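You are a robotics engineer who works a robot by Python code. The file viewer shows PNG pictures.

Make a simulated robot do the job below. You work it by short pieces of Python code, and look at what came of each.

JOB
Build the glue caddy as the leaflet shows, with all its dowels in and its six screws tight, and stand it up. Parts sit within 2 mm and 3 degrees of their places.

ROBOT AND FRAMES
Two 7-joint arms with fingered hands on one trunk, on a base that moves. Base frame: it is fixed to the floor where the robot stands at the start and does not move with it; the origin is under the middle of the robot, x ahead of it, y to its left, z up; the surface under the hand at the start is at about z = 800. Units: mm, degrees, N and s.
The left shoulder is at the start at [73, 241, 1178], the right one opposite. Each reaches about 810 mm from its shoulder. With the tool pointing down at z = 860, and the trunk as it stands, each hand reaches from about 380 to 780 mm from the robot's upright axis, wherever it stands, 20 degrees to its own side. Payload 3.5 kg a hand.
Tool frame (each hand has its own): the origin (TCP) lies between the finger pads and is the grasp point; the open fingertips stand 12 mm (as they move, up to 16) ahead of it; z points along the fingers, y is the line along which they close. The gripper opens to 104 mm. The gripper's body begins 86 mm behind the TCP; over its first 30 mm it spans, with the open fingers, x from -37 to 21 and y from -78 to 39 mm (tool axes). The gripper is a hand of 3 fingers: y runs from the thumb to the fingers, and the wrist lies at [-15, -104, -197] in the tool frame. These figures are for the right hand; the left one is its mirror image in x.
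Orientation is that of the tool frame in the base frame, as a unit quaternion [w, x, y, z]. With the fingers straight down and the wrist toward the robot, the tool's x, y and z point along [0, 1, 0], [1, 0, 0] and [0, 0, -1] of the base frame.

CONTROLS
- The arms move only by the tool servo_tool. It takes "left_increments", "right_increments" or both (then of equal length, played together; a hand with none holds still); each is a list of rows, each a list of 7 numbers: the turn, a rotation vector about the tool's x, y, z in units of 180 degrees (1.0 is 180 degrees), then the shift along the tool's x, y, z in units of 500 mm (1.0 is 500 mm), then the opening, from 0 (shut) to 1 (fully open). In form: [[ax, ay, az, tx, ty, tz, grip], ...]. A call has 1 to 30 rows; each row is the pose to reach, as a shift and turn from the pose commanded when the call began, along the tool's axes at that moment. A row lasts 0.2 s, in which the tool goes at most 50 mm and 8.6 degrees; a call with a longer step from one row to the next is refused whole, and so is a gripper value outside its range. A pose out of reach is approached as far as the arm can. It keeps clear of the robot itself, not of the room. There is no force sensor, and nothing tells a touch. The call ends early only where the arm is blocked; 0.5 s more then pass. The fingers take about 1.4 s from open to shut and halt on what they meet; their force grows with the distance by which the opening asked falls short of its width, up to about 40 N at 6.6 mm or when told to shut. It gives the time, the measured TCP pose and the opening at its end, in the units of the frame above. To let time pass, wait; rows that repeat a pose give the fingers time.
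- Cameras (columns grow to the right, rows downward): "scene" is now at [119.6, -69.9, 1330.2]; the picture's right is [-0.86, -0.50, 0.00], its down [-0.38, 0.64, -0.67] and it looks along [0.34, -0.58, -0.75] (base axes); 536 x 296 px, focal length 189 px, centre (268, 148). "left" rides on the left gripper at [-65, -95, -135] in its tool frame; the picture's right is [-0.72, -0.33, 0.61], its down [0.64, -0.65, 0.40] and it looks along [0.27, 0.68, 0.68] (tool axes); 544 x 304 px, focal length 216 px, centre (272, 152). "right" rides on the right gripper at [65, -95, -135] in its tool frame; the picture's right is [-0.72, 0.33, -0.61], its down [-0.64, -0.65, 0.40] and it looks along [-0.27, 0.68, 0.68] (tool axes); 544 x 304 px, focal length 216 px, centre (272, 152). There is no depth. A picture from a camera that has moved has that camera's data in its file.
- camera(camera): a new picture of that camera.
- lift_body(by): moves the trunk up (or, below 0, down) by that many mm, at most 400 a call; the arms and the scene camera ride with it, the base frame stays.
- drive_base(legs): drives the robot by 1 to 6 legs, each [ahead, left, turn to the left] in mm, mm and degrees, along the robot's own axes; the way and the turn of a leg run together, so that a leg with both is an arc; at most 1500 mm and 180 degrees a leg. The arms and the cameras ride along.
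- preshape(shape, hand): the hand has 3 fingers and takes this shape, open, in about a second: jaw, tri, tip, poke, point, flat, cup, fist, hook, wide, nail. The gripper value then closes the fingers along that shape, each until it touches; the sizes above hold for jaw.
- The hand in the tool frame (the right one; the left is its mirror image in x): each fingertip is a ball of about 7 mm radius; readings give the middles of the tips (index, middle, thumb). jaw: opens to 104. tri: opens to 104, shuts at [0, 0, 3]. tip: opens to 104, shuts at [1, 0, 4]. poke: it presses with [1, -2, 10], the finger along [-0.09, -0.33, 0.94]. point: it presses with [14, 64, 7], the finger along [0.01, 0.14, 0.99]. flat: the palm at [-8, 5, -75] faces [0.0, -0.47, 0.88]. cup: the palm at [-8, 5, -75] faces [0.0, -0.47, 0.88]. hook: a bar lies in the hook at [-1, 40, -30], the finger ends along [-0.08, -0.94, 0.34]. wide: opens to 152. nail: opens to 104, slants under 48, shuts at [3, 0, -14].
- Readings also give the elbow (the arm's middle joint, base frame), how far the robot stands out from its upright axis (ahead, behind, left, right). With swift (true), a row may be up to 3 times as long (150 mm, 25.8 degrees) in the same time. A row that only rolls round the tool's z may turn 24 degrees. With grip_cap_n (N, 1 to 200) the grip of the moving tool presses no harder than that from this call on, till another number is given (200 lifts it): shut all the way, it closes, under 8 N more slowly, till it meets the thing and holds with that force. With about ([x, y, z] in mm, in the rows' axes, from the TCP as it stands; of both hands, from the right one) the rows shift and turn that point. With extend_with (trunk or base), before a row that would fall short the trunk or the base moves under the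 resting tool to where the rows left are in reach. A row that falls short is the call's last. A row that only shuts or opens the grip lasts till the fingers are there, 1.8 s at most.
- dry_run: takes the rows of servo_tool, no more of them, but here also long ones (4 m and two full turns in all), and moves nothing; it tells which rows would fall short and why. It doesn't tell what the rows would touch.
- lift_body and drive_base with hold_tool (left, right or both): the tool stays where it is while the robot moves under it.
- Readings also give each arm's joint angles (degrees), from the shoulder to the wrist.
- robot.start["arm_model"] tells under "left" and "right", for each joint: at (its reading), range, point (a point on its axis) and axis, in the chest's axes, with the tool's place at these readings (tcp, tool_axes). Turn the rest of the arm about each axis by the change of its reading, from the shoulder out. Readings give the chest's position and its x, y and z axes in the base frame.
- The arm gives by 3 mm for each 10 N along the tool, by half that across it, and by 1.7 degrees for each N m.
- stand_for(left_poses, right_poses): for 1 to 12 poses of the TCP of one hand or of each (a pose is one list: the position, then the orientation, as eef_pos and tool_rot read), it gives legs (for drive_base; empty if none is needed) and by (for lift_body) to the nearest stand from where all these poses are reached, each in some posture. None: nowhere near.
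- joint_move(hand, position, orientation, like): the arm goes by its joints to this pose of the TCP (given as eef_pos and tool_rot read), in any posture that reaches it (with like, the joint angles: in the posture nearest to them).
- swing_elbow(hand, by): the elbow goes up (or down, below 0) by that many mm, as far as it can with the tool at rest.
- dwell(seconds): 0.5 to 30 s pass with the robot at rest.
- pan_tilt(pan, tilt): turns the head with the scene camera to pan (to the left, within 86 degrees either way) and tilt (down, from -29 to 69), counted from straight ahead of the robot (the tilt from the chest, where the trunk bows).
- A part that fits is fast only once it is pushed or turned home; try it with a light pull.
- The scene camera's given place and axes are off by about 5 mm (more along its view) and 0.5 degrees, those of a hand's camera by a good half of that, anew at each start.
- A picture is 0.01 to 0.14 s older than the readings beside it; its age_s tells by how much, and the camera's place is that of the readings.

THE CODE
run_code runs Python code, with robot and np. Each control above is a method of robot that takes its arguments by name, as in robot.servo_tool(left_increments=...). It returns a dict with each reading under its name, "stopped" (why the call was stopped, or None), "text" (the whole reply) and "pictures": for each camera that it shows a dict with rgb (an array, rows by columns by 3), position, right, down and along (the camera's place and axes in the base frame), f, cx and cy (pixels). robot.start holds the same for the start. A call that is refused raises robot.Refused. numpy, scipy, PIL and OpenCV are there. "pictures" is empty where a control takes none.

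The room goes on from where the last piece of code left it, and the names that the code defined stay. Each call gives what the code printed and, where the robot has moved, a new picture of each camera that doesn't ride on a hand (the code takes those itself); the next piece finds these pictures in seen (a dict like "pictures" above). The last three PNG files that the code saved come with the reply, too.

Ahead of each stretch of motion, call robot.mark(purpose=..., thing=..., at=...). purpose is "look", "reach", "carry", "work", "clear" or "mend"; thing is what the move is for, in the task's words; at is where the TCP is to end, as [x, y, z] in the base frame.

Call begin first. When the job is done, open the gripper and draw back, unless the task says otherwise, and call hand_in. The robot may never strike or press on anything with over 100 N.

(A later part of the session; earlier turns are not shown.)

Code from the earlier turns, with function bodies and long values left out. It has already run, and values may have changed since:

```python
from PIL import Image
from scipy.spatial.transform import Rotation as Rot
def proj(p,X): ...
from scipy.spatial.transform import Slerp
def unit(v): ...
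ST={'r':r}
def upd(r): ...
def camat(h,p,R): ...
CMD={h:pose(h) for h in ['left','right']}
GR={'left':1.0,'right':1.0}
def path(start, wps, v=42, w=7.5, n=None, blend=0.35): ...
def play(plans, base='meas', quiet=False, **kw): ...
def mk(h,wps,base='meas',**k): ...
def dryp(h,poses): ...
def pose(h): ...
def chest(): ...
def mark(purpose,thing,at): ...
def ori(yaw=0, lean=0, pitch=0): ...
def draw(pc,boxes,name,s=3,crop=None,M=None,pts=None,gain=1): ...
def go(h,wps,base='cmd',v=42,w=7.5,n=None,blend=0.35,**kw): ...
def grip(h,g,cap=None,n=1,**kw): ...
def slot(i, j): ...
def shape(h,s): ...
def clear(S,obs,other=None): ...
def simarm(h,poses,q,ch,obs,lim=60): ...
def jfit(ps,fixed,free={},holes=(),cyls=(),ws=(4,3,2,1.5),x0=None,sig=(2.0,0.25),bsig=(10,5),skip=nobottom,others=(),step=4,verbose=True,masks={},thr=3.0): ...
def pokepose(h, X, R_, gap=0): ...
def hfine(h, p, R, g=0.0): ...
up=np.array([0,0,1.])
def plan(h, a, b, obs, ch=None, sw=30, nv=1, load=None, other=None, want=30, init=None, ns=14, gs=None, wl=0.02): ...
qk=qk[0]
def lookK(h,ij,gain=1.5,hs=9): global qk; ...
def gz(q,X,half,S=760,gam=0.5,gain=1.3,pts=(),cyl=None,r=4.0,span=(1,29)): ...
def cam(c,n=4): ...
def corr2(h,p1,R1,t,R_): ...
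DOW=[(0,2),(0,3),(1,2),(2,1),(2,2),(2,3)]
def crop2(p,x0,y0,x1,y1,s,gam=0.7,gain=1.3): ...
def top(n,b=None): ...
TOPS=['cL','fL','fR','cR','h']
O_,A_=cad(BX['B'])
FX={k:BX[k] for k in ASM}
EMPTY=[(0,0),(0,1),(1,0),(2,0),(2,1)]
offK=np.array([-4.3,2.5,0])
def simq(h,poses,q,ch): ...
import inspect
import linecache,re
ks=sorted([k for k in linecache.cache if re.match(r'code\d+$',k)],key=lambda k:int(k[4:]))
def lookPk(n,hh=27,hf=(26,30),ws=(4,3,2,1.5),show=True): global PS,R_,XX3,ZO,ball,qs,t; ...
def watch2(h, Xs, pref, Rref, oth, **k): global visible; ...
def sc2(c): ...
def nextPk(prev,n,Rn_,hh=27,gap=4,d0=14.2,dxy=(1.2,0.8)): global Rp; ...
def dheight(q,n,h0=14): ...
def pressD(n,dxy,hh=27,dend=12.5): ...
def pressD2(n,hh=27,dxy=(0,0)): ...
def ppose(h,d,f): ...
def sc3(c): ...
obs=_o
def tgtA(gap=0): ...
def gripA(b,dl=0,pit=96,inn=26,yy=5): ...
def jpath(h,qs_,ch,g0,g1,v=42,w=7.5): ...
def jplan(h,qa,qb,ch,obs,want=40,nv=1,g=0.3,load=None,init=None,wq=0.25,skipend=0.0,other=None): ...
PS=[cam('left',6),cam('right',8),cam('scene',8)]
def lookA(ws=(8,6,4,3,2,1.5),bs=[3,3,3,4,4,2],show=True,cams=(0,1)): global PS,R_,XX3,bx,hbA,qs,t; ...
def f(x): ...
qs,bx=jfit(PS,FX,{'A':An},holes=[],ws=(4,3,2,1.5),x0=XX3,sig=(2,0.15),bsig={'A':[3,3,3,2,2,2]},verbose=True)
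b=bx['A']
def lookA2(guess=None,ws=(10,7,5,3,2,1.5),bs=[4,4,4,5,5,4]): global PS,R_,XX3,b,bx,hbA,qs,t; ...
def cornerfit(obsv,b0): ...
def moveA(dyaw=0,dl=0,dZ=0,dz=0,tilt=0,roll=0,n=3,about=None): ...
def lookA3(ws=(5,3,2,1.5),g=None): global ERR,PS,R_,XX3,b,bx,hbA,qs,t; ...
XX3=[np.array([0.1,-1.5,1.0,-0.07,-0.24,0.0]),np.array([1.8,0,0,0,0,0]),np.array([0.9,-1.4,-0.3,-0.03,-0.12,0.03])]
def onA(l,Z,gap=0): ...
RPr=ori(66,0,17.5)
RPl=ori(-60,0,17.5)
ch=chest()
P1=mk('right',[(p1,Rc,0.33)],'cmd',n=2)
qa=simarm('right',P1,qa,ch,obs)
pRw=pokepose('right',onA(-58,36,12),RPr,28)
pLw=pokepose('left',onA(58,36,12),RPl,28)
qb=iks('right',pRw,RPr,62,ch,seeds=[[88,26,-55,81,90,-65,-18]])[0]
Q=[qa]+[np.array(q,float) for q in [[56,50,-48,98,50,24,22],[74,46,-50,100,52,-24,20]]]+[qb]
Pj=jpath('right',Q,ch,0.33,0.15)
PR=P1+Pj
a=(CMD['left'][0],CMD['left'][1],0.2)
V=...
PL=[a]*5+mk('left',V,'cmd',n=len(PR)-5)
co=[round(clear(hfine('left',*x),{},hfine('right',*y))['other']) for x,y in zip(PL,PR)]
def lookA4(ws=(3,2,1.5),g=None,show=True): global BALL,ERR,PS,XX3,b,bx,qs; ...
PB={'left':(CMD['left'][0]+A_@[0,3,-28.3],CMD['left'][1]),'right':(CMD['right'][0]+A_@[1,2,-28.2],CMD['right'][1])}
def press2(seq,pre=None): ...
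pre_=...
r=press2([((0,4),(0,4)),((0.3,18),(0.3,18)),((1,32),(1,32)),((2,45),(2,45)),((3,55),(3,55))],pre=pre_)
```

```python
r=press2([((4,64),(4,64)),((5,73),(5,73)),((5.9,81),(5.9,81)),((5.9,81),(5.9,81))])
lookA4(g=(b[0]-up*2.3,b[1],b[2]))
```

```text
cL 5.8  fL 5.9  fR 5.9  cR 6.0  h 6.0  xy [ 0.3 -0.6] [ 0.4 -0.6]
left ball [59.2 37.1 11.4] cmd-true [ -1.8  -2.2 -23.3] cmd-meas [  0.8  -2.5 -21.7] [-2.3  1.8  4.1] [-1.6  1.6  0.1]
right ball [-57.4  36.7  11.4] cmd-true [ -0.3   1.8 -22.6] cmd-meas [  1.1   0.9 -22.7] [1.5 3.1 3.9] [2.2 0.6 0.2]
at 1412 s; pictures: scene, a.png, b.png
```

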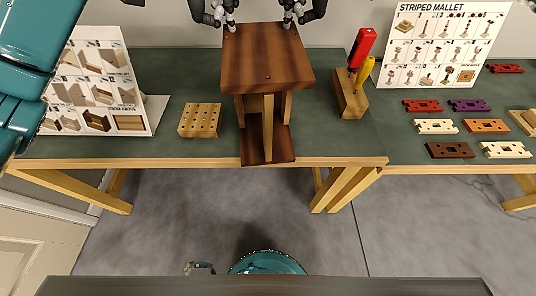

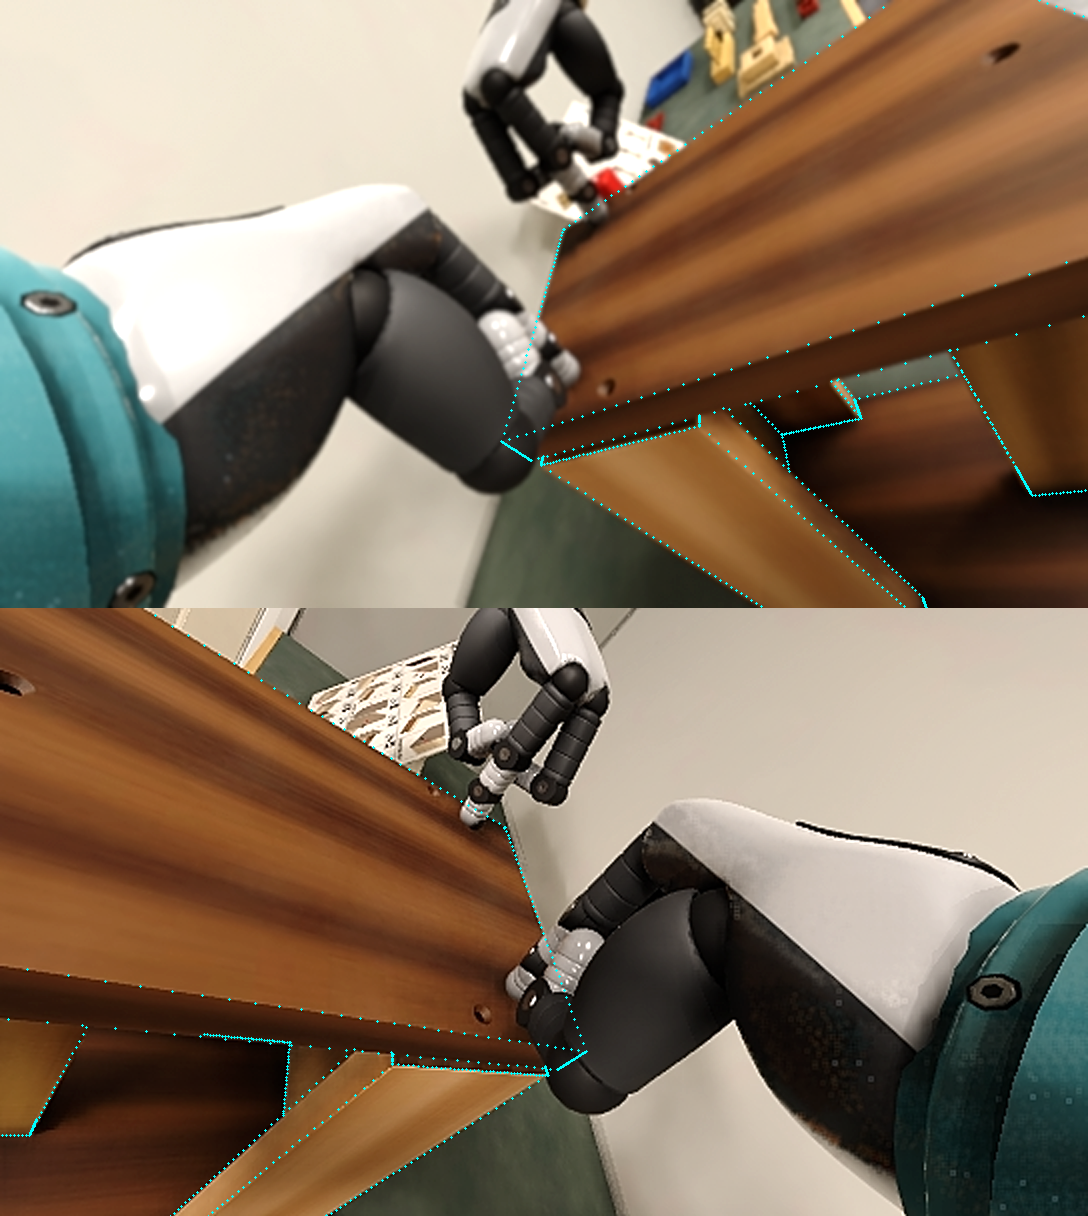

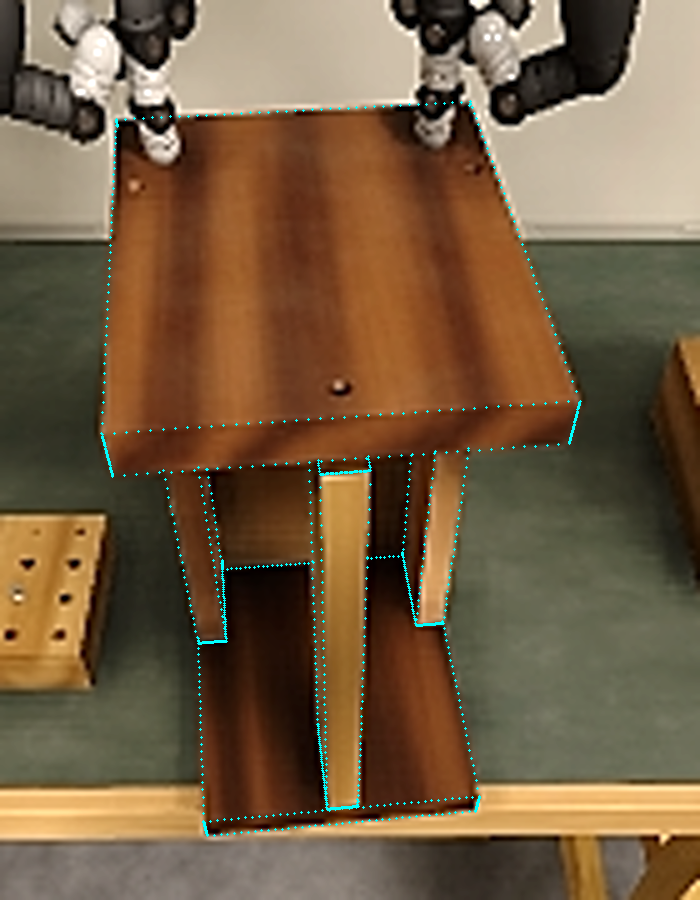

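```python
def hpoke(h,p,R):
    S=[[1.5,1,3.5,7],[2,4,-6,7.2],[3,8,-16,8.3],[4,14,-28,8.3],[5,20,-40,9.3],[7,26,-58,9.3],[9,32,-75,11],
       [-9,-3,-44,7.5],[-9,10,-36,8],[-9,22,-28,8.5],[-9,32,-24,9.5],[-9,33,-50,9.3],[-9,32,-75,11],
       [12,1,-38,7.5],[10,-14,-34,8],[8,-28,-31,9.5],[4,-36,-50,12],[0,-32,-72,19]]
    S=np.array(S,float)
    if h=='left': S[:,0]*=-1
    return np.vstack([np.c_[p+S[:,:3]@R.T,S[:,3]],hfine(h,p,R)[-13:]])
t_,Rq=qs[1]['tcp']; S=hpoke('right',t_,Rq); tl_,Rl_=qs[0]['tcp']; S2=hpoke('left',tl_,Rl_)
Image.fromarray(np.hstack([gz(qs[0],t_+up*45,60,S=600,pts=list(S[:18,:3]))[0],gz(qs[1],tl_+up*45,60,S=600,pts=list(S2[:18,:3]))[0]])).save('a.png')
def cornerplan(side):
    s=1 if side=='left' else -1; out=[]
    for yl in (-45,-60,-75):
      for yr in (50,66,80):
        Rl=ori(yl,0,17.5); Rr=ori(yr,0,17.5)
        for Zo in (8,25,40,55):
          for Zi in (8,25,45,60):
            if Zo>8 and Zi>8: continue
            for li in np.arange(70,0,-3):
                po,pi_=(73*s,Zo),(li*s,Zi); pl_,pr_=(po,pi_) if s>0 else (pi_,po)
                c=clear(hpoke('left',pokepose('left',onA(*pl_),Rl),Rl),{},hpoke('right',pokepose('right',onA(*pr_),Rr),Rr))['other']
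                if c>13: out.append((round(72.6+(0.898*(73+li)-0.44*(Zo+Zi))/2,1),yl,yr,pl_,pr_,round(c))); break
    return sorted(out,key=lambda x:-x[0])
for side in ('left','right'):
    o=cornerplan(side); print(side,[tuple(np.array(v).tolist() for v in x) for x in o[:5]]); print('   same yaw',[tuple(np.array(v).tolist() for v in x) for x in o if x[1]==-60 and x[2]==66][:4])
```

```text
left [(109.7, -60, 50, [73, 8], [43, 60], 14), (109.7, -75, 66, [73, 8], [43, 60], 13), (109.7, -75, 80, [73, 8], [43, 60], 14), (109.0, -45, 50, [73, 8], [16, 8], 14), (109.0, -60, 50, [73, 8], [16, 8], 13)]
   same yaw [(107.0, -60, 66, [73, 8], [37, 60], 15), (105.4, -60, 66, [73, 55], [31, 8], 15), (105.0, -60, 66, [73, 8], [7, 8], 15), (104.9, -60, 66, [73, 8], [25, 45], 13)]
right [(109.7, -45, 80, [-43, 60], [-73, 8], 13), (109.0, -45, 50, [-16, 8], [-73, 8], 14), (109.0, -60, 50, [-16, 8], [-73, 8], 13), (108.4, -60, 80, [-40, 60], [-73, 8], 14), (108.4, -75, 80, [-40, 60], [-73, 8], 15)]
   same yaw [(106.8, -60, 66, [-34, 8], [-73, 55], 14), (105.7, -60, 66, [-34, 60], [-73, 8], 15), (105.0, -60, 66, [-7, 8], [-73, 8], 15), (104.9, -60, 66, [-25, 45], [-73, 8], 13)]
at 1412 s; pictures: a.png
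```

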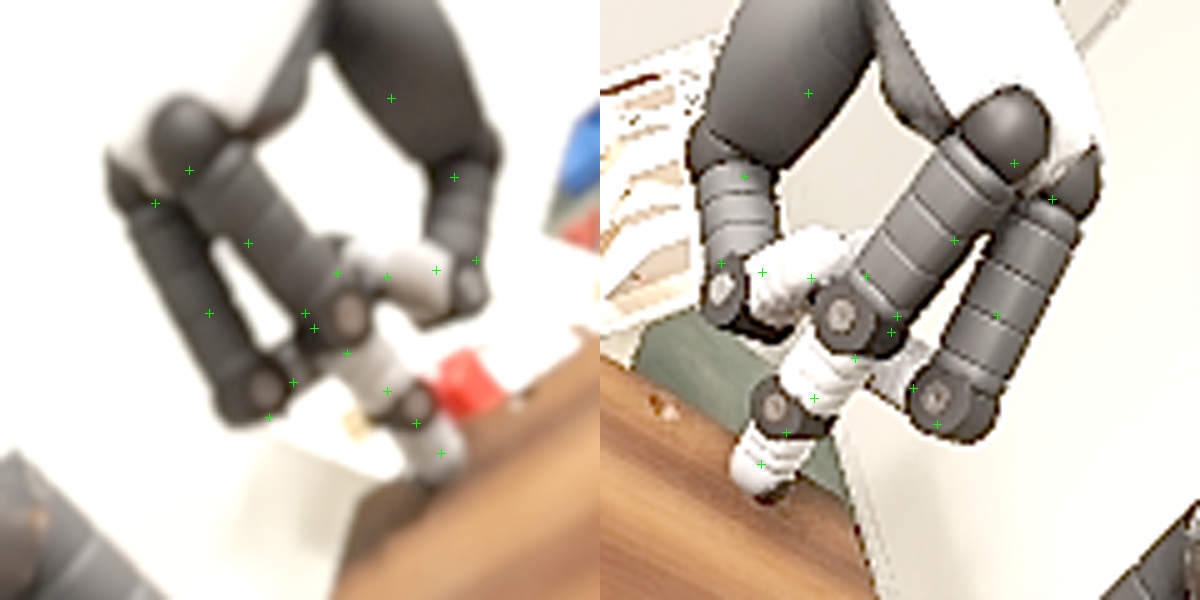

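```python
def gapat(l,Z): return (A_.T@(b[0]+b[1]@[l,Z-105,-9]-O_))[2]-250
OFFP={h:PB[h][0]-pokepose(h,onA(l,36.3,g_),PB[h][1]) for h,l,g_ in (('left',57.5,11.8),('right',-56.5,11.0))}; print(OFFP)
DD={'left':5.9,'right':5.9}
def station(pl_,pr_,fs=(20,40,58,72,81),ds=None,f0=80):
    global PB
    out={}
    for h,pp in (('left',pl_),('right',pr_)):
        R=PB[h][1]; P_=[ppose(h,DD[h],f0*0.55),ppose(h,DD[h],10),ppose(h,DD[h]-7,0)]
        pn_=pokepose(h,onA(*pp,gapat(*pp)),R)+OFFP[h]; P_+=path(P_[-1],[(pn_+up*7,R,0)],n=3)+[(pn_+up*1.5,R,0)]
        PB[h]=(pn_,R); dl=ds or [0]*len(fs); P_+=[ppose(h,0,4)]+[ppose(h,d,f) for d,f in zip(dl,fs)]; out[h]=P_; DD[h]=dl[-1]
    c=[round(clear(hpoke('left',*x[:2]),{},hpoke('right',*y[:2]))['other']) for x,y in zip(out['left'],out['right'])]; print(c); assert min(c)>8
    r=play(out,'cmd',quiet=True); print('short' in r['text'])
mark('work','press the second end panel down',onA(72,9,12))
station((71,10),(6,10),ds=(0,0,0.3,0.8,1.5))
lookA4(g=(b[0]-up*0.7,b[1],b[2]))
```

```text
{'left': array([-2.74,  0.21, -0.1 ]), 'right': array([-1.64, -0.68,  0.8 ])}
[67, 65, 64, 51, 26, 15, 15, 16, 17, 18, 19, 19, 20]
False
Traceback (most recent call last):
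  File "code911", line 15, in <module>
    lookA4(g=(b[0]-up*0.7,b[1],b[2]))
    ~~~~~~^^^^^^^^^^^^^^^^^^^^^^^^^^^
  File "code907", line 4, in lookA4
    PS=[cam('left',8),cam('right',8),cam('scene',10)]
        ~~~^^^^^^^^^^
  File "code377", line 16, in cam
    if c!='scene': p['tool']=pose(c); p['cmd']=CMD[c]; p['q']=ST['r'][c+'_joint angles']; p['open']=ST['r'][c+'_opening']
                             ~~~~^^^
  File "code15", line 3, in pose
    r=ST['r']; return RT.T@np.array(r[h+'_eef_pos'],float),RT.T@Rq(r[h+'_tool_rot'])
                                                                ~~^^^^^^^^^^^^^^^^^^
TypeError: 'numpy.ndarray' object is not callable
at 1416 s; pictures: scene
```

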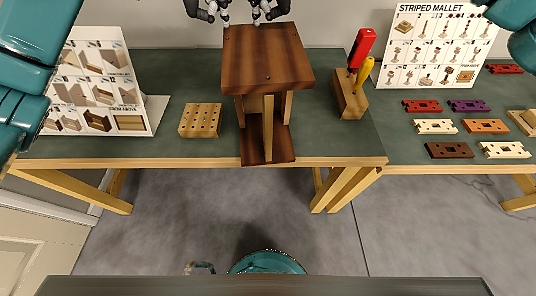

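```python
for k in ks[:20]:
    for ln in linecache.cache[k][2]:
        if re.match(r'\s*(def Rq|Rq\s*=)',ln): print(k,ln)
def Rq(q): return Rot.from_quat([q[1],q[2],q[3],q[0]]).as_matrix()
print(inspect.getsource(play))
lookA4(g=(b[0]-up*0.7,b[1],b[2]))
```

```text
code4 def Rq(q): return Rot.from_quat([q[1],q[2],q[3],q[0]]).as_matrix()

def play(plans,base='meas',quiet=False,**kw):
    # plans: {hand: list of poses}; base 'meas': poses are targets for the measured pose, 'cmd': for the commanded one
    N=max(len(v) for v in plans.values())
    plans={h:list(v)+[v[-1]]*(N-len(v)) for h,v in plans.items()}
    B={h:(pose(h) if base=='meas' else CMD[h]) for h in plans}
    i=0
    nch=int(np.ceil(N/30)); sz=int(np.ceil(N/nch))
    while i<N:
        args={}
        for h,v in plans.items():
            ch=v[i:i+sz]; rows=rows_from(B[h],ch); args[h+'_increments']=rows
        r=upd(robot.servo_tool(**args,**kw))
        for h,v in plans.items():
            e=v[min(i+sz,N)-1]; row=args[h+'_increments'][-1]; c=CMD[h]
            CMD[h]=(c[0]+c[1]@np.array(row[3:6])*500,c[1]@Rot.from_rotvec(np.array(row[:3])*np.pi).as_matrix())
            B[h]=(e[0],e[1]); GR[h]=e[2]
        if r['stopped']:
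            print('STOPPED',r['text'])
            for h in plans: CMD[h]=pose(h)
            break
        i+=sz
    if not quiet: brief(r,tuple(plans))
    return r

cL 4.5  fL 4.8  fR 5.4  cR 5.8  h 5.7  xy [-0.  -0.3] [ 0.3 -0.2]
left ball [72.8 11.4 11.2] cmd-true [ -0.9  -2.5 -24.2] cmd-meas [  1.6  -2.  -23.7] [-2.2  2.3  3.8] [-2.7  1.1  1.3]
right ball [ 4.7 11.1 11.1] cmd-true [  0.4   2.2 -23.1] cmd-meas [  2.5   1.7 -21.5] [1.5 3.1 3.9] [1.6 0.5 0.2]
at 1416 s; pictures: a.png, b.png
```

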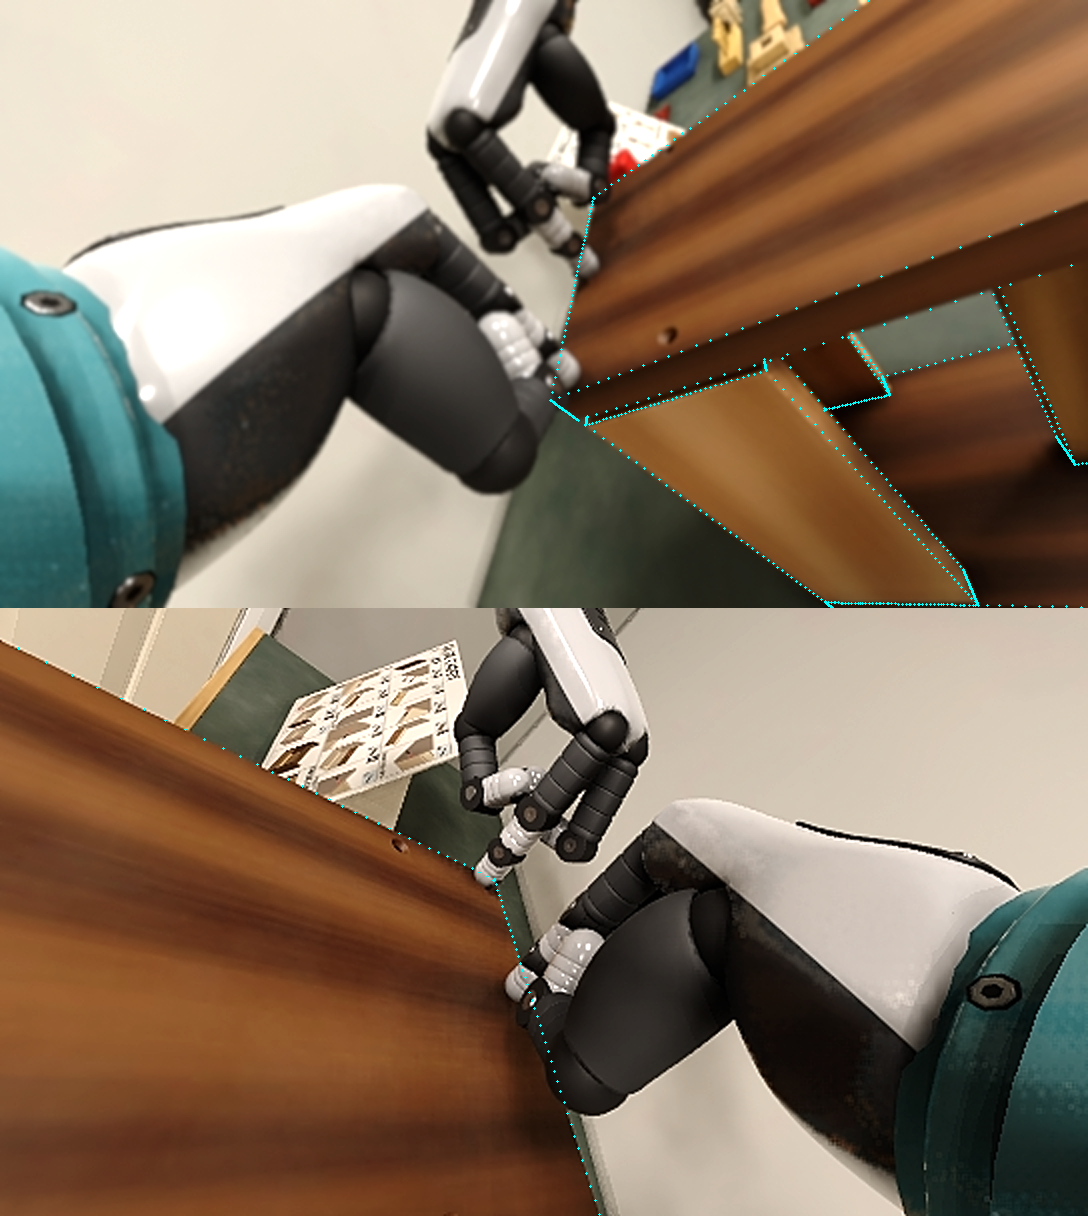

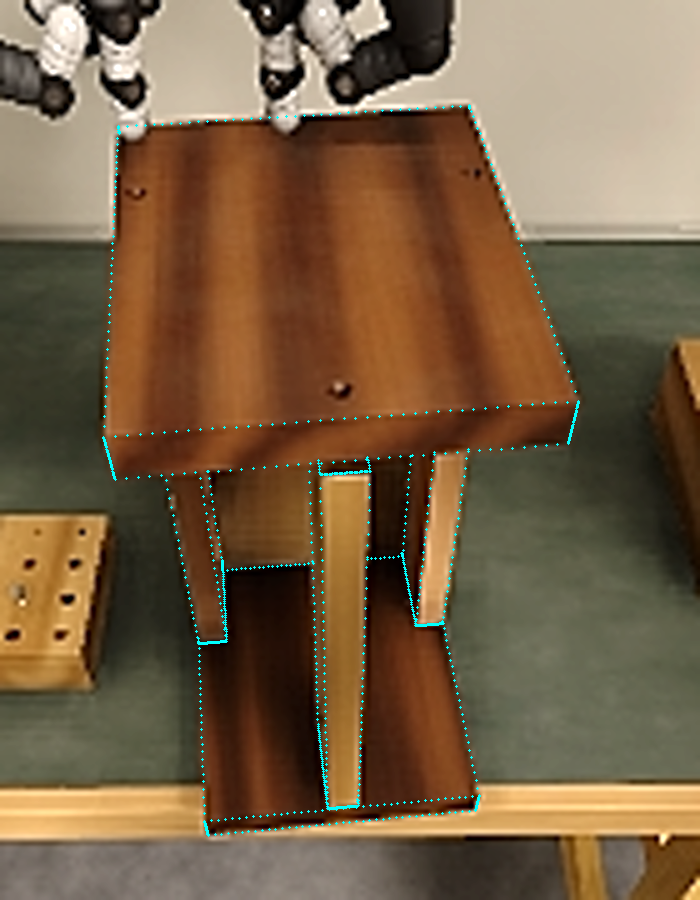

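```python
station((-6,10),(-71,10),ds=(0,0.3,0.9,1.6,2.3))
lookA4(g=(b[0]-up*0.7,b[1],b[2]),show=False)
```

```text
[18, 16, 15, 15, 15, 15, 15, 16, 17, 18, 19, 19, 20]
False
cL 4.6  fL 4.4  fR 4.2  cR 4.2  h 5.3  xy [ 0.5 -0.3] [ 0.6 -0.3]
left ball [-4.3 12.2 11.2] cmd-true [ -0.   -1.9 -24.9] cmd-meas [  1.7  -2.  -23.9] [-1.9  2.3  2.9] [-1.  -0.   0.1]
right ball [-73.3  11.9  10.1] cmd-true [  0.1   1.9 -22.6] cmd-meas [  2.2   3.  -22.5] [1.8 1.6 3. ] [1.6 0.4 0.6]
at 1419 s; pictures: scene
```

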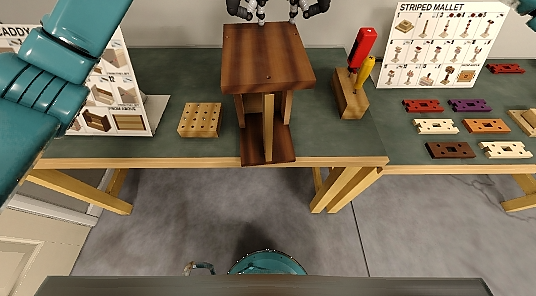

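```python
def cc(pl_,pr_,Rl=RPl,Rr=RPr): return round(clear(hpoke('left',pokepose('left',onA(*pl_),Rl),Rl),{},hpoke('right',pokepose('right',onA(*pr_),Rr),Rr))['other'])
for Z in (70,80,90,100,110,125):
    print(Z,'left side: L far',[cc((72,12),(l,Z)) for l in (72,60,50)],'R far',[cc((72,Z),(l,12)) for l in (72,60,50)],'| right side: R far',[cc((-l,Z),(-72,12)) for l in (72,60,50)],'L far',[cc((-l,12),(-72,Z)) for l in (72,60,50)])
ch=chest(); qL=np.array(ST['r']['left_joint angles']); qR=np.array(ST['r']['right_joint angles'])
for pl_,pr_ in (((72,12),(68,100)),((72,100),(68,12)),((-68,100),(-72,12)),((-68,12),(-72,100))):
    print(pl_,pr_,simq('left',path(CMD['left']+(0,),[(pokepose('left',onA(*pl_),RPl),RPl,0)]),qL,ch),simq('right',path(CMD['right']+(0,),[(pokepose('right',onA(*pr_),RPr),RPr,0)]),qR,ch))
```

```text
70 left side: L far [3, 7, 10] R far [3, 6, 10] | right side: R far [3, 6, 10] L far [3, 7, 10]
80 left side: L far [13, 16, 19] R far [11, 15, 19] | right side: R far [11, 15, 19] L far [13, 16, 19]
90 left side: L far [22, 26, 28] R far [19, 24, 28] | right side: R far [19, 24, 28] L far [22, 26, 28]
100 left side: L far [32, 35, 38] R far [27, 33, 37] | right side: R far [27, 33, 37] L far [32, 35, 38]
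110 left side: L far [41, 45, 48] R far [36, 42, 46] | right side: R far [36, 42, 46] L far [41, 45, 48]
125 left side: L far [53, 59, 62] R far [41, 53, 60] | right side: R far [41, 53, 60] L far [53, 59, 62]
(72, 12) (68, 100) (array([ 82.5 ,  28.92, -43.86,  82.1 ,  83.66, -71.77, -17.24]), 43, np.float64(0.0), 5) (array([116.35,  22.28, -96.44,  93.81,  99.89, -35.01,   7.59]), 45, np.float64(0.0), 11)
(72, 100) (68, 12) (array([ 77.14,  37.46, -42.67, 107.44,  81.27, -71.91,  -0.03]), 37, np.float64(0.0), 10) (array([109.23,  11.15, -89.95,  64.16, 113.34, -43.39, -18.57]), 34, np.float64(0.0), 5)
(-68, 100) (-72, 12) (array([ 83.8 ,  15.82, -52.44,  95.64,  66.82, -69.9 ,   9.63]), 39, np.float64(0.0), 8) (array([106.2 ,  29.39, -85.03,  70.06, 119.17, -51.38, -32.1 ]), 45, np.float64(0.0), 4)
(-68, 12) (-72, 100) (array([ 88.44,   9.48, -51.18,  68.98,  73.81, -65.58, -10.38]), 32, np.float64(0.0), 5) (array([110.5 ,  43.39, -89.29,  98.71, 111.68, -43.8 , -14.69]), 45, np.float64(0.0), 9)
at 1419 s; pictures: none, as the robot has not moved
```

```python
OFFP['left']=OFFP['left']+A_@[-1.6,-1.5,0.9]; OFFP['right']=OFFP['right']+A_@[1.6,-1.5,0]
def station(pl_,pr_,fs=(20,40,58,72,81),ds=None,f0=80):
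    out={}; n=int(max(3,np.ceil(max(np.linalg.norm(onA(*pp)[:2]-PB[h][0][:2]) for h,pp in (('left',pl_),('right',pr_)))/38)))
    for h,pp in (('left',pl_),('right',pr_)):
        R=PB[h][1]; P_=[ppose(h,DD[h],f0*0.5),ppose(h,DD[h],8),ppose(h,DD[h]-8,0)]
        pn_=pokepose(h,onA(*pp,gapat(*pp)),R)+OFFP[h]; P_+=path(P_[-1],[(pn_+up*8,R,0)],n=n)+[(pn_+up*2,R,0)]
        PB[h]=(pn_,R); dl=ds or [0]*len(fs); P_+=[ppose(h,0,4)]+[ppose(h,d,f) for d,f in zip(dl,fs)]; out[h]=P_; DD[h]=dl[-1]
    c=[round(clear(hpoke('left',*x[:2]),{},hpoke('right',*y[:2]))['other']) for x,y in zip(out['left'],out['right'])]; print(c); assert min(c)>8
    r=play(out,'cmd',quiet=True); print('short' in r['text'])
station((72,12),(72,86),ds=(0,0.2,0.7,1.3,1.8))
lookA4(g=(b[0]-up*0.9,b[1],b[2]),show=False)
```

```text
[18, 16, 15, 7, 2, 1, 11, 17, 17, 17, 18, 18, 18, 18, 18]
Traceback (most recent call last):
  File "code915", line 10, in <module>
    station((72,12),(72,86),ds=(0,0.2,0.7,1.3,1.8))
    ~~~~~~~^^^^^^^^^^^^^^^^^^^^^^^^^^^^^^^^^^^^^^^^
  File "code915", line 8, in station
    c=[round(clear(hpoke('left',*x[:2]),{},hpoke('right',*y[:2]))['other']) for x,y in zip(out['left'],out['right'])]; print(c); assert min(c)>8
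                                                                                                                                        ^^^^^^^^
AssertionError
at 1419 s; pictures: none, as the robot has not moved
```

```python
def unload(h,f0=81):
    p,R=CMD[h]; hd=unit(R[:,1]*[1,1,0]); return [(p+up*(f0-f)*0.288+hd*(f0-f)*0.03+up*e,R,0) for f,e in ((40,0),(8,0),(0,9))]
def station(pl_,pr_,fs=(20,40,58,72,81),ds=None,via={}):
    out={}; PBn={}; n=int(max(3,np.ceil(max(np.linalg.norm(onA(*pp)[:2]-CMD[h][0][:2]) for h,pp in (('left',pl_),('right',pr_)))/36)))
    for h,pp in (('left',pl_),('right',pr_)):
        R=CMD[h][1]; P_=unload(h); pn_=pokepose(h,onA(*pp,gapat(*pp)),R)+OFFP[h]
        vs=[(pokepose(h,onA(*via[h],gapat(*pp)+9),R)+OFFP[h],R,0)] if h in via else []
        P_+=path(P_[-1],vs+[(pn_+up*8,R,0)],n=n+(1 if via else 0))+[(pn_+up*2,R,0)]
        PB[h]=(pn_,R); dl=ds or [0]*len(fs); P_+=[ppose(h,0,4)]+[ppose(h,d,f) for d,f in zip(dl,fs)]; out[h]=P_
    c=[round(clear(hpoke('left',*x[:2]),{},hpoke('right',*y[:2]))['other']) for x,y in zip(out['left'],out['right'])]; print(c); assert min(c)>8
    r=play(out,'cmd',quiet=True); print('short' in r['text'])
station((72,12),(72,86),ds=(0,0.2,0.7,1.3,1.8),via={'right':(-20,78)})
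lookA4(g=(b[0]-up*0.9,b[1],b[2]),show=False)
```

```text
[18, 16, 15, 14, 21, 28, 21, 18, 17, 17, 17, 18, 18, 18, 18, 18]
False
cL 3.7  fL 4.1  fR 4.7  cR 5.1  h 4.1  xy [ 0.4 -0.4] [ 0.6 -0.4]
left ball [69.7 12.5 10.2] cmd-true [  0.7  -2.2 -23.6] cmd-meas [  1.6  -3.2 -22. ] [-2.1  4.9  4.4] [-2.4 -0.5  1.2]
right ball [72.9 86.4  9.2] cmd-true [  0.2   0.2 -21.9] cmd-meas [  1.9  -0.5 -20.8] [1.8 1.6 3. ] [ 2.5  1.  -1.1]
at 1423 s; pictures: scene
```

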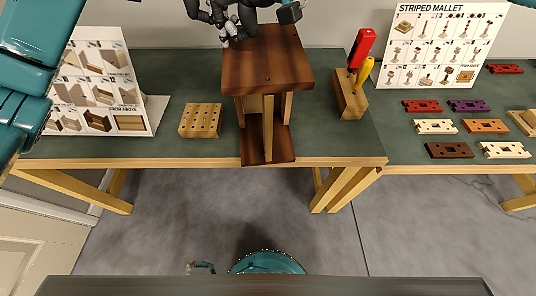

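```python
station((-15,14),(-62,80),ds=(0,0.2,0.6,1.0,1.4))
lookA4(g=(b[0]-up*0.5,b[1],b[2]),show=False)
r=upd(robot.dwell(seconds=2.5))
lookA4(show=True)
```

```text
[18, 18, 17, 17, 15, 15, 20, 30, 30, 30, 31, 32, 32, 33]
False
cL 3.3  fL 3.3  fR 3.2  cR 3.2  h 3.6  xy [ 0.3 -0.3] [ 0.4 -0.3]
left ball [-15.2  14.7  10.8] cmd-true [  0.   -1.7 -23.1] cmd-meas [  1.8  -1.6 -22.4] [-1.8  2.5  2.8] [-2.4  0.1  0.2]
right ball [-62.1  81.6   9.1] cmd-true [  0.6   0.8 -22.4] cmd-meas [  2.4   2.  -22.3] [2.2 0.5 3.5] [1.3 0.2 0.2]
cL 3.0  fL 3.0  fR 2.9  cR 2.9  h 3.3  xy [ 0.2 -0.3] [ 0.3 -0.2]
left ball [-15.   15.1  10.6] cmd-true [  0.4  -1.8 -23. ] cmd-meas [  2.   -1.8 -22.3] [-1.8  2.5  2.8] [-2.2  0.   0.1]
right ball [-62.2  81.3   9.3] cmd-true [  0.8   1.2 -21.8] cmd-meas [  2.5   2.1 -22.6] [1.9 1.2 2.9] [0.8 0.9 0.3]
at 1428 s; pictures: scene, a.png, b.png
```

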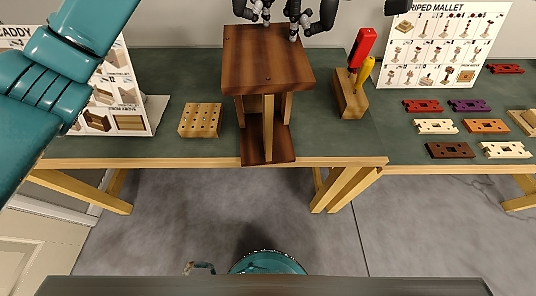

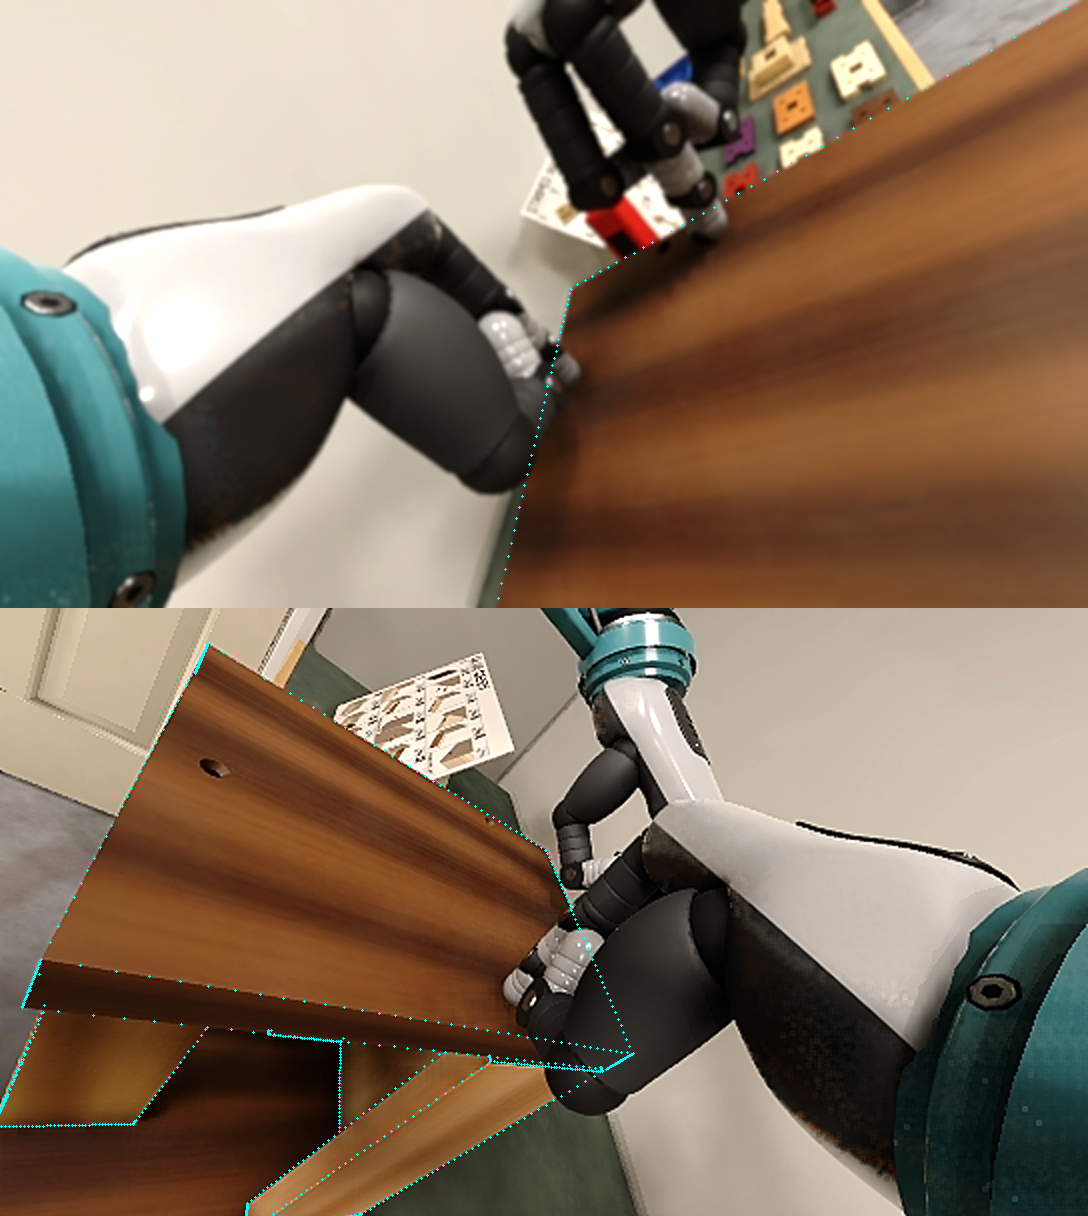

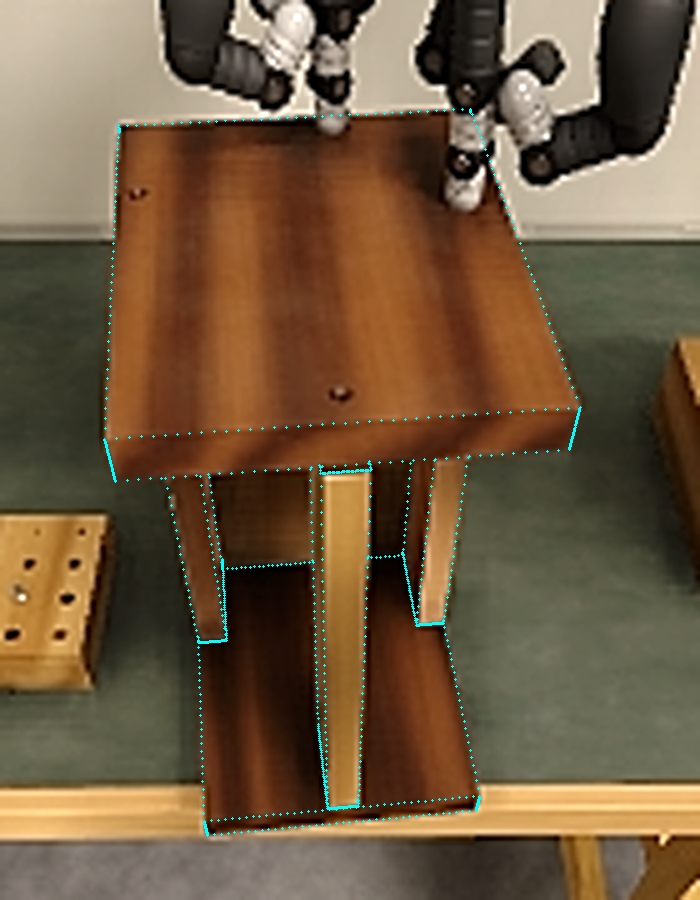

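```python
station((62,12),(22,82),ds=(0,0.1,0.4,0.8,1.1))
lookA4(g=(b[0]-up*0.6,b[1],b[2]),show=False); lookA4(show=False)
```

```text
[32, 30, 30, 35, 43, 37, 28, 28, 28, 29, 29, 30, 30]
False
cL 3.3  fL 3.5  fR 3.7  cR 3.9  h 3.6  xy [ 0.2 -0.2] [ 0.5 -0.1]
left ball [62.4 11.5  9.6] cmd-true [ -0.7  -2.9 -24.3] cmd-meas [  1.4  -1.7 -23. ] [-1.8  2.7  4.1] [-1.4  1.2  0.5]
right ball [23.3 83.1 10. ] cmd-true [  0.6   0.7 -23.9] cmd-meas [  2.8   0.1 -23.6] [2.5 2.  3.1] [2.5 1.1 0.5]
cL 3.4  fL 3.6  fR 3.8  cR 4.0  h 3.7  xy [ 0.2 -0.1] [ 0.7 -0. ]
left ball [62.5 11.6  9.7] cmd-true [ -0.7  -3.  -24.4] cmd-meas [  1.4  -1.7 -23. ] [-1.8  2.7  4.1] [-1.4  1.2  0.4]
right ball [23.3 83.2 10.1] cmd-true [  0.7   0.6 -24. ] cmd-meas [  2.8   0.1 -23.6] [2.5 2.  3.1] [2.5 0.9 0.4]
at 1432 s; pictures: scene
```

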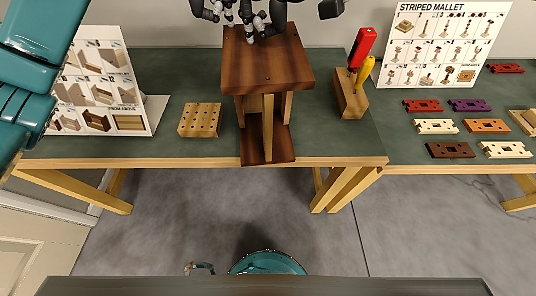

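```python
print(EMPTY,DOW,offK,[ (ij,slot(*ij).round(1)) for ij in ((1,1),(1,3),(3,2))])
```

```text
[(0, 0), (0, 1), (1, 0), (2, 0), (2, 1), (2, 2), (2, 3), (1, 2), (0, 2), (0, 3)] [] [-6.6   2.81  0.95] [((1, 1), array([ 509.5, -179.9,  835.2])), ((1, 3), array([ 508.6, -119.9,  835.2])), ((3, 2), array([ 569.1, -149. ,  835.2]))]
at 1432 s; pictures: none, as the robot has not moved
```

```python
obs['A']=tgtA(3.5)
for n in TOPS: obs.pop('d'+n,None)
SH={'sR':(-71,58),'sL':(71,58),'sh':(0,195)}
def otop(n,gap=3.5): return onA(*SH[n],gap)
Rsc=ori(-45); Xs=[otop(n)+up*h_ for n in SH for h_ in (0,30)]
oth=np.vstack([hfine('left',otop(n)+up*12,Rsc,0.3) for n in SH])
def sc4(c):
    uv=proj(c,np.array(Xs)); d=otop('sL')-c['position']; hd=np.degrees(np.arctan2(d[1],d[0]))
    return 1.0*max(0,1150-c['position'][2])+1.0*max(0,30-uv[:,1].min())+1.0*max(0,40-uv[:,0].min())+2*max(0,72-hd)
WR=watch2('right',Xs,np.array([580,-530,1050.]),ori(60,15,10),oth,N=7000,sw=70,score=sc4,g=0.1,wt=1.0,wp=0.3,sp=50,sr=22,minc=28)
for p,R in WR[:3]:
    simarm('right',mk('right',[(p,R,0.1)],'cmd'),np.array(ST['r']['right_joint angles']),chest(),obs,lim=40); print(proj(camat('right',p,R),np.array(Xs)).round().tolist())
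```

```text
286 tcp [ 546. -507. 1046.] z [-0.39  0.41 -0.83] y [0.52 0.84 0.17] cam [ 499. -618. 1178.] dist 256 turn 18
288 tcp [ 547. -507. 1049.] z [-0.33  0.48 -0.82] y [0.54 0.8  0.25] cam [ 489. -623. 1170.] dist 258 turn 18
289 tcp [ 546. -516. 1055.] z [-0.39  0.36 -0.85] y [0.52 0.84 0.12] cam [ 499. -618. 1194.] dist 261 turn 16
289 tcp [ 529. -509. 1039.] z [-0.36  0.46 -0.81] y [0.6  0.78 0.18] cam [ 474. -618. 1169.] dist 252 turn 20
 n 6 err 0.0 jm 26 [ 98.  25. -82.  41. 138. -80. -37.] sw 82 elbow [ 304. -726. 1164.] {'R3': (-5, 2), 'A': (-21, 0)}
[[231.0, 107.0], [233.0, 73.0], [209.0, 59.0], [210.0, 34.0], [61.0, 69.0], [46.0, 32.0]]
 n 6 err 0.0 jm 25 [ 96.  30. -80.  49. 139. -73. -37.] sw 81 elbow [ 294. -750. 1156.] {'R3': (-5, 2), 'A': (-21, 0)}
[[229.0, 112.0], [233.0, 79.0], [204.0, 69.0], [205.0, 45.0], [54.0, 73.0], [42.0, 34.0]]
 n 6 err 0.0 jm 28 [101.  25. -84.  40. 136. -82. -35.] sw 84 elbow [ 304. -724. 1177.] {'R3': (0, 1), 'A': (-20, 0)}
[[230.0, 108.0], [233.0, 76.0], [209.0, 54.0], [209.0, 30.0], [64.0, 68.0], [49.0, 32.0]]
at 1432 s; pictures: none, as the robot has not moved
```

```python
pW,RW=WR[1]; Rsc=ori(-45)
def spick(ij,R=None): R=Rsc if R is None else R; return slot(*ij)-R@[-2.8,-1,-6]
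UL,UR=unload('left'),unload('right')
pre=spick((1,1))+up*62+[-4,2,0]
VL=[(UL[-1][0]+[-3,30,14],RPl,0),(np.array([530,-215,1085.]),ori(-52,0,10),0),(pre,Rsc,0)]
VR=[(UR[-1][0]+[3,-30,16],RPr,0),(np.array([520,-490,1115.]),Slerp([0,1],Rot.from_matrix([RPr,RW]))(0.6).as_matrix(),0),(pW,RW,0)]
PL=path(UL[-1],VL); n=len(PL); PR=path(UR[-1],VR,n=n)
simarm('left',PL,np.array(ST['r']['left_joint angles']),chest(),obs,lim=40); simarm('right',PR,np.array(ST['r']['right_joint angles']),chest(),obs,lim=40)
cl=[round(min(clear(hpoke('left',*x[:2]),obs).values())) for x in PL]; cr=[round(min(clear(hpoke('right',*x[:2]),obs).values())) for x in PR]; print(cl,cr); assert min(cl+cr)>8
mark('reach','screw',spick((1,1)))
r=play({'left':UL+PL,'right':UR+PR},'cmd'); print('short' in r['text'])
shape('left','nail')
r=go('left',[(spick((1,1))+[-4.5,2.5,30],Rsc,0.18)],n=5)
t,R_=lookK('left',(1,1))
```

```text
n 9 err 0.0 jm 38 [ 62.  46. -51.  95.  70. -65.  -7.] sw 65 elbow [ 213.   58. 1043.] {'A': (30, 0)}
 n 9 err 0.0 jm 24 [ 96.  30. -81.  49. 140. -73. -37.] sw 82 elbow [ 294. -751. 1157.] {'A': (21, 0)}
[16, 27, 43, 50, 51, 56, 62, 48, 31] [14, 22, 21, 19, 22, 32, 36, 39, 43]
left p [ 507.62 -175.13  891.3 ] z [-0. -0. -1.] y [ 0.71 -0.71 -0.  ] open 0.2 cmd-meas [ 0.61 -1.53 -0.1 ] 0.27 q [62.6, 46.9, -52.2, 96.4, 70.7, -64.6, -6.2]
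right p [ 546.61 -507.52 1050.6 ] z [-0.33  0.47 -0.82] y [0.54 0.8  0.25] open 0.3 cmd-meas [ 0.35  0.9  -1.43] 0.15 q [97.1, 31.8, -81.9, 52.3, 140.4, -71.6, -36.4]
t 1434.9 stopped None
False
nail 93.5 [[0.1, 53.2, 3.9], [9.2, -3.5, -46.9], [0.1, -55.4, 3.6]]
left p [ 506.78 -174.92  858.5 ] z [-0. -0. -1.] y [ 0.71 -0.71 -0.  ] open 33.9 cmd-meas [ 0.94 -1.24  0.7 ] 0.27 q [59.3, 46.2, -53.1, 94.6, 68.9, -60.8, -7.8]
t 1437.4 stopped None
left [-1.98 -1.63  4.02 -0.22 -0.23 -0.36] [(83, 0.28), (6, 0.12), 0]
slot in tool [-3.15  0.17 23.94] cmd-true [-3.98  1.38  0.06] [[-2.3, 20.3, -13.0], [9.2, -3.5, -46.9], [-0.7, -23.7, -15.1]]
at 1438 s; pictures: scene, a.png, b.png
```

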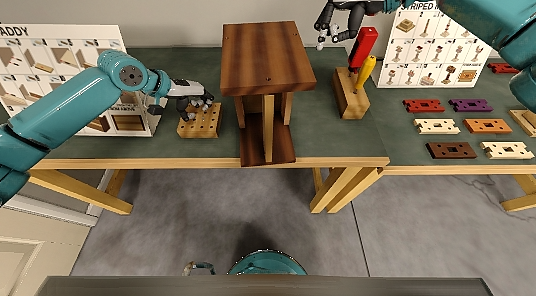

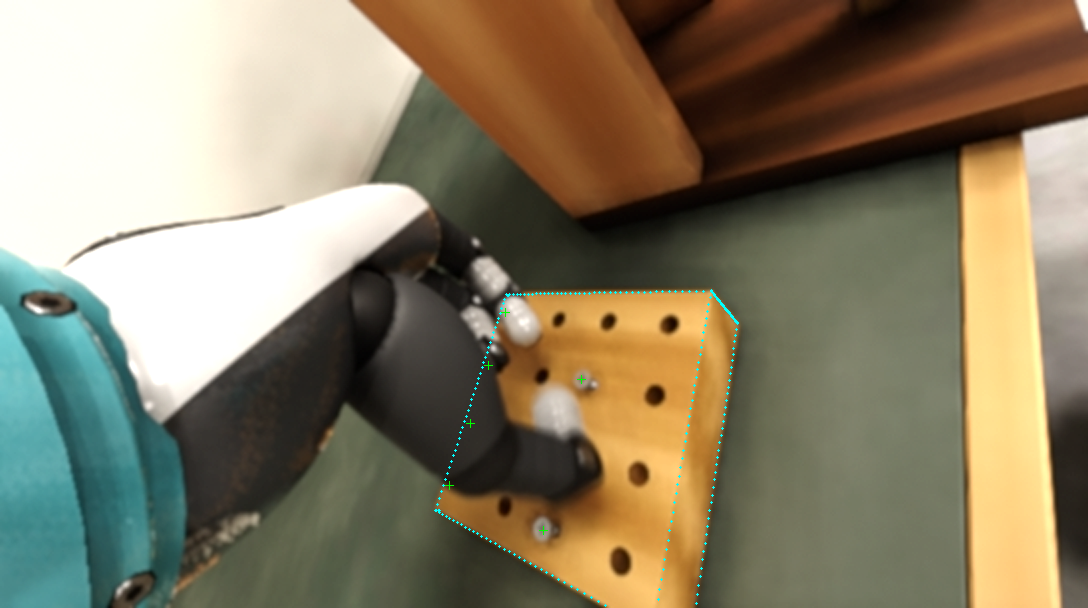

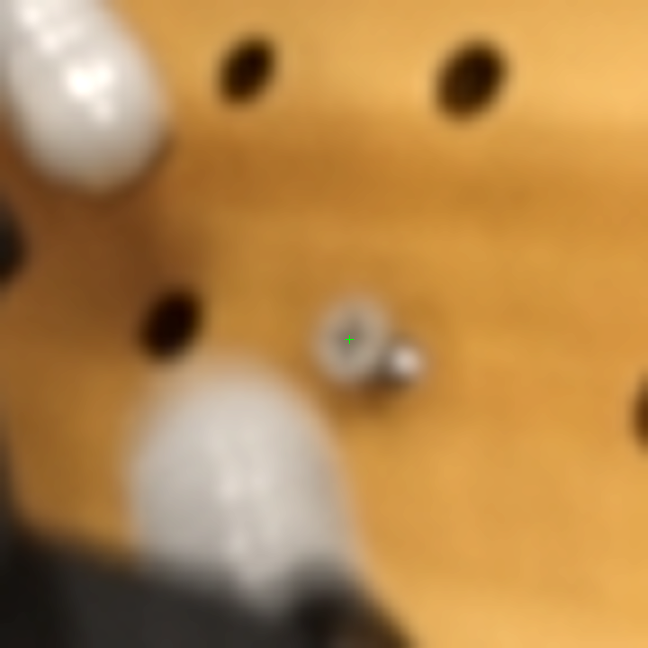

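```python
def sdown(ij):
    global t,R_
    t,R_=qk['tcp']; pc,Rc=corr2('left',spick(ij)+up*0.3,Rsc,t,R_)
    r=go('left',[(pc+[0,0,14],Rc,0.18),(pc,Rc,0.18)],n=4,quiet=True)
    t,R_=lookK('left',ij); return R_.T@(slot(*ij)-t)
e=sdown((1,1))
```

```text
left [-0.69 -2.48  2.95 -0.22 -0.26 -0.6 ] [(72, 0.26), (6, 0.08), 0]
slot in tool [-2.87 -0.49 -5.24] cmd-true [-3.65  0.98 -0.39] [[-3.1, 15.6, -13.8], [9.9, -3.6, -46.5], [-2.7, -16.6, -14.4]]
at 1439 s; pictures: scene, a.png, b.png
```

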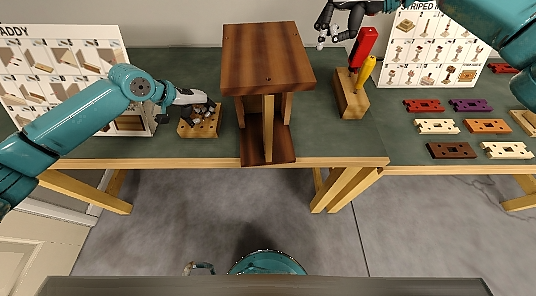

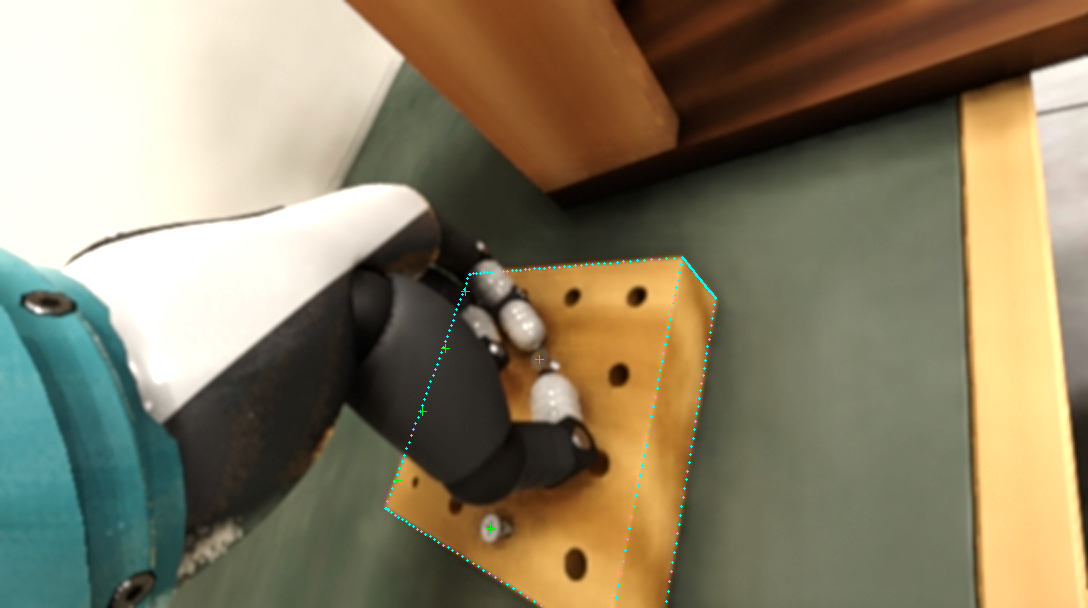

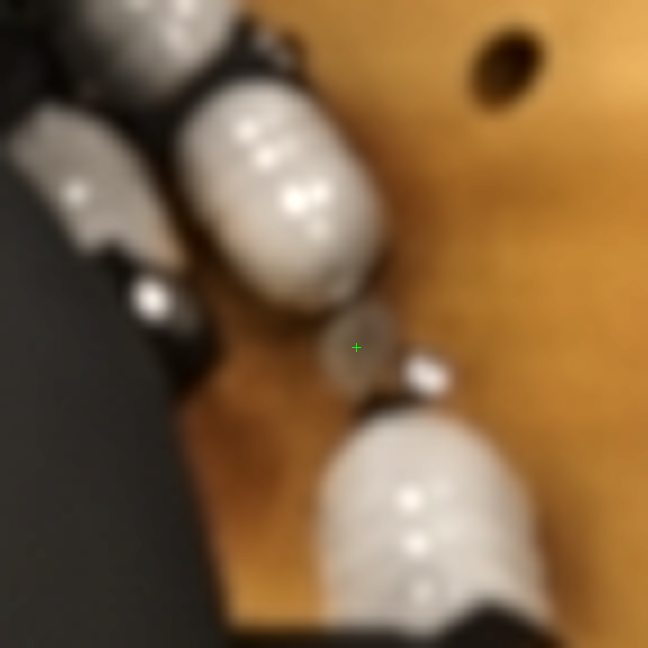

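```python
def spinch(ij,e,n):
    pc,Rc=CMD['left']; de=e-[-2.8,-1,-6.2]
    if np.abs(de).max()>0.7: pc=pc+Rsc@(de*[1,0.5,1.2]); play({'left':[(pc,Rc,0.18)]},'cmd',quiet=True)
    r=grip('left',0.0,cap=5,quiet=True); r=play({'left':[(pc,Rc,0)]},'cmd',quiet=True) if r['left_opening']>5 else r
    print(r['left_opening']); mark('carry','screw',otop(n)+up*5)
    r=play({'left':[(pc+[0,0,d],Rc,0) for d in(3,9,17,25,33,40,44)]},'cmd',quiet=True); print(r['left_opening'],r['left_fingertips'])
    p=cam('left',8); Image.fromarray(crop2(p,220,130,360,270,6,0.7,1.3)).save('a.png')
spinch((1,1),e,'sR')
```

```text
tips [[-4.4, 8.8, -14.1], [9.9, -3.6, -46.5], [-1.2, -12.0, -14.3]]
5.4
3.8 [[-3.4, 5.6, -14.0], [9.4, -4.7, -56.9], [-2.2, -10.7, -16.1]]
at 1443 s; pictures: scene, a.png
```

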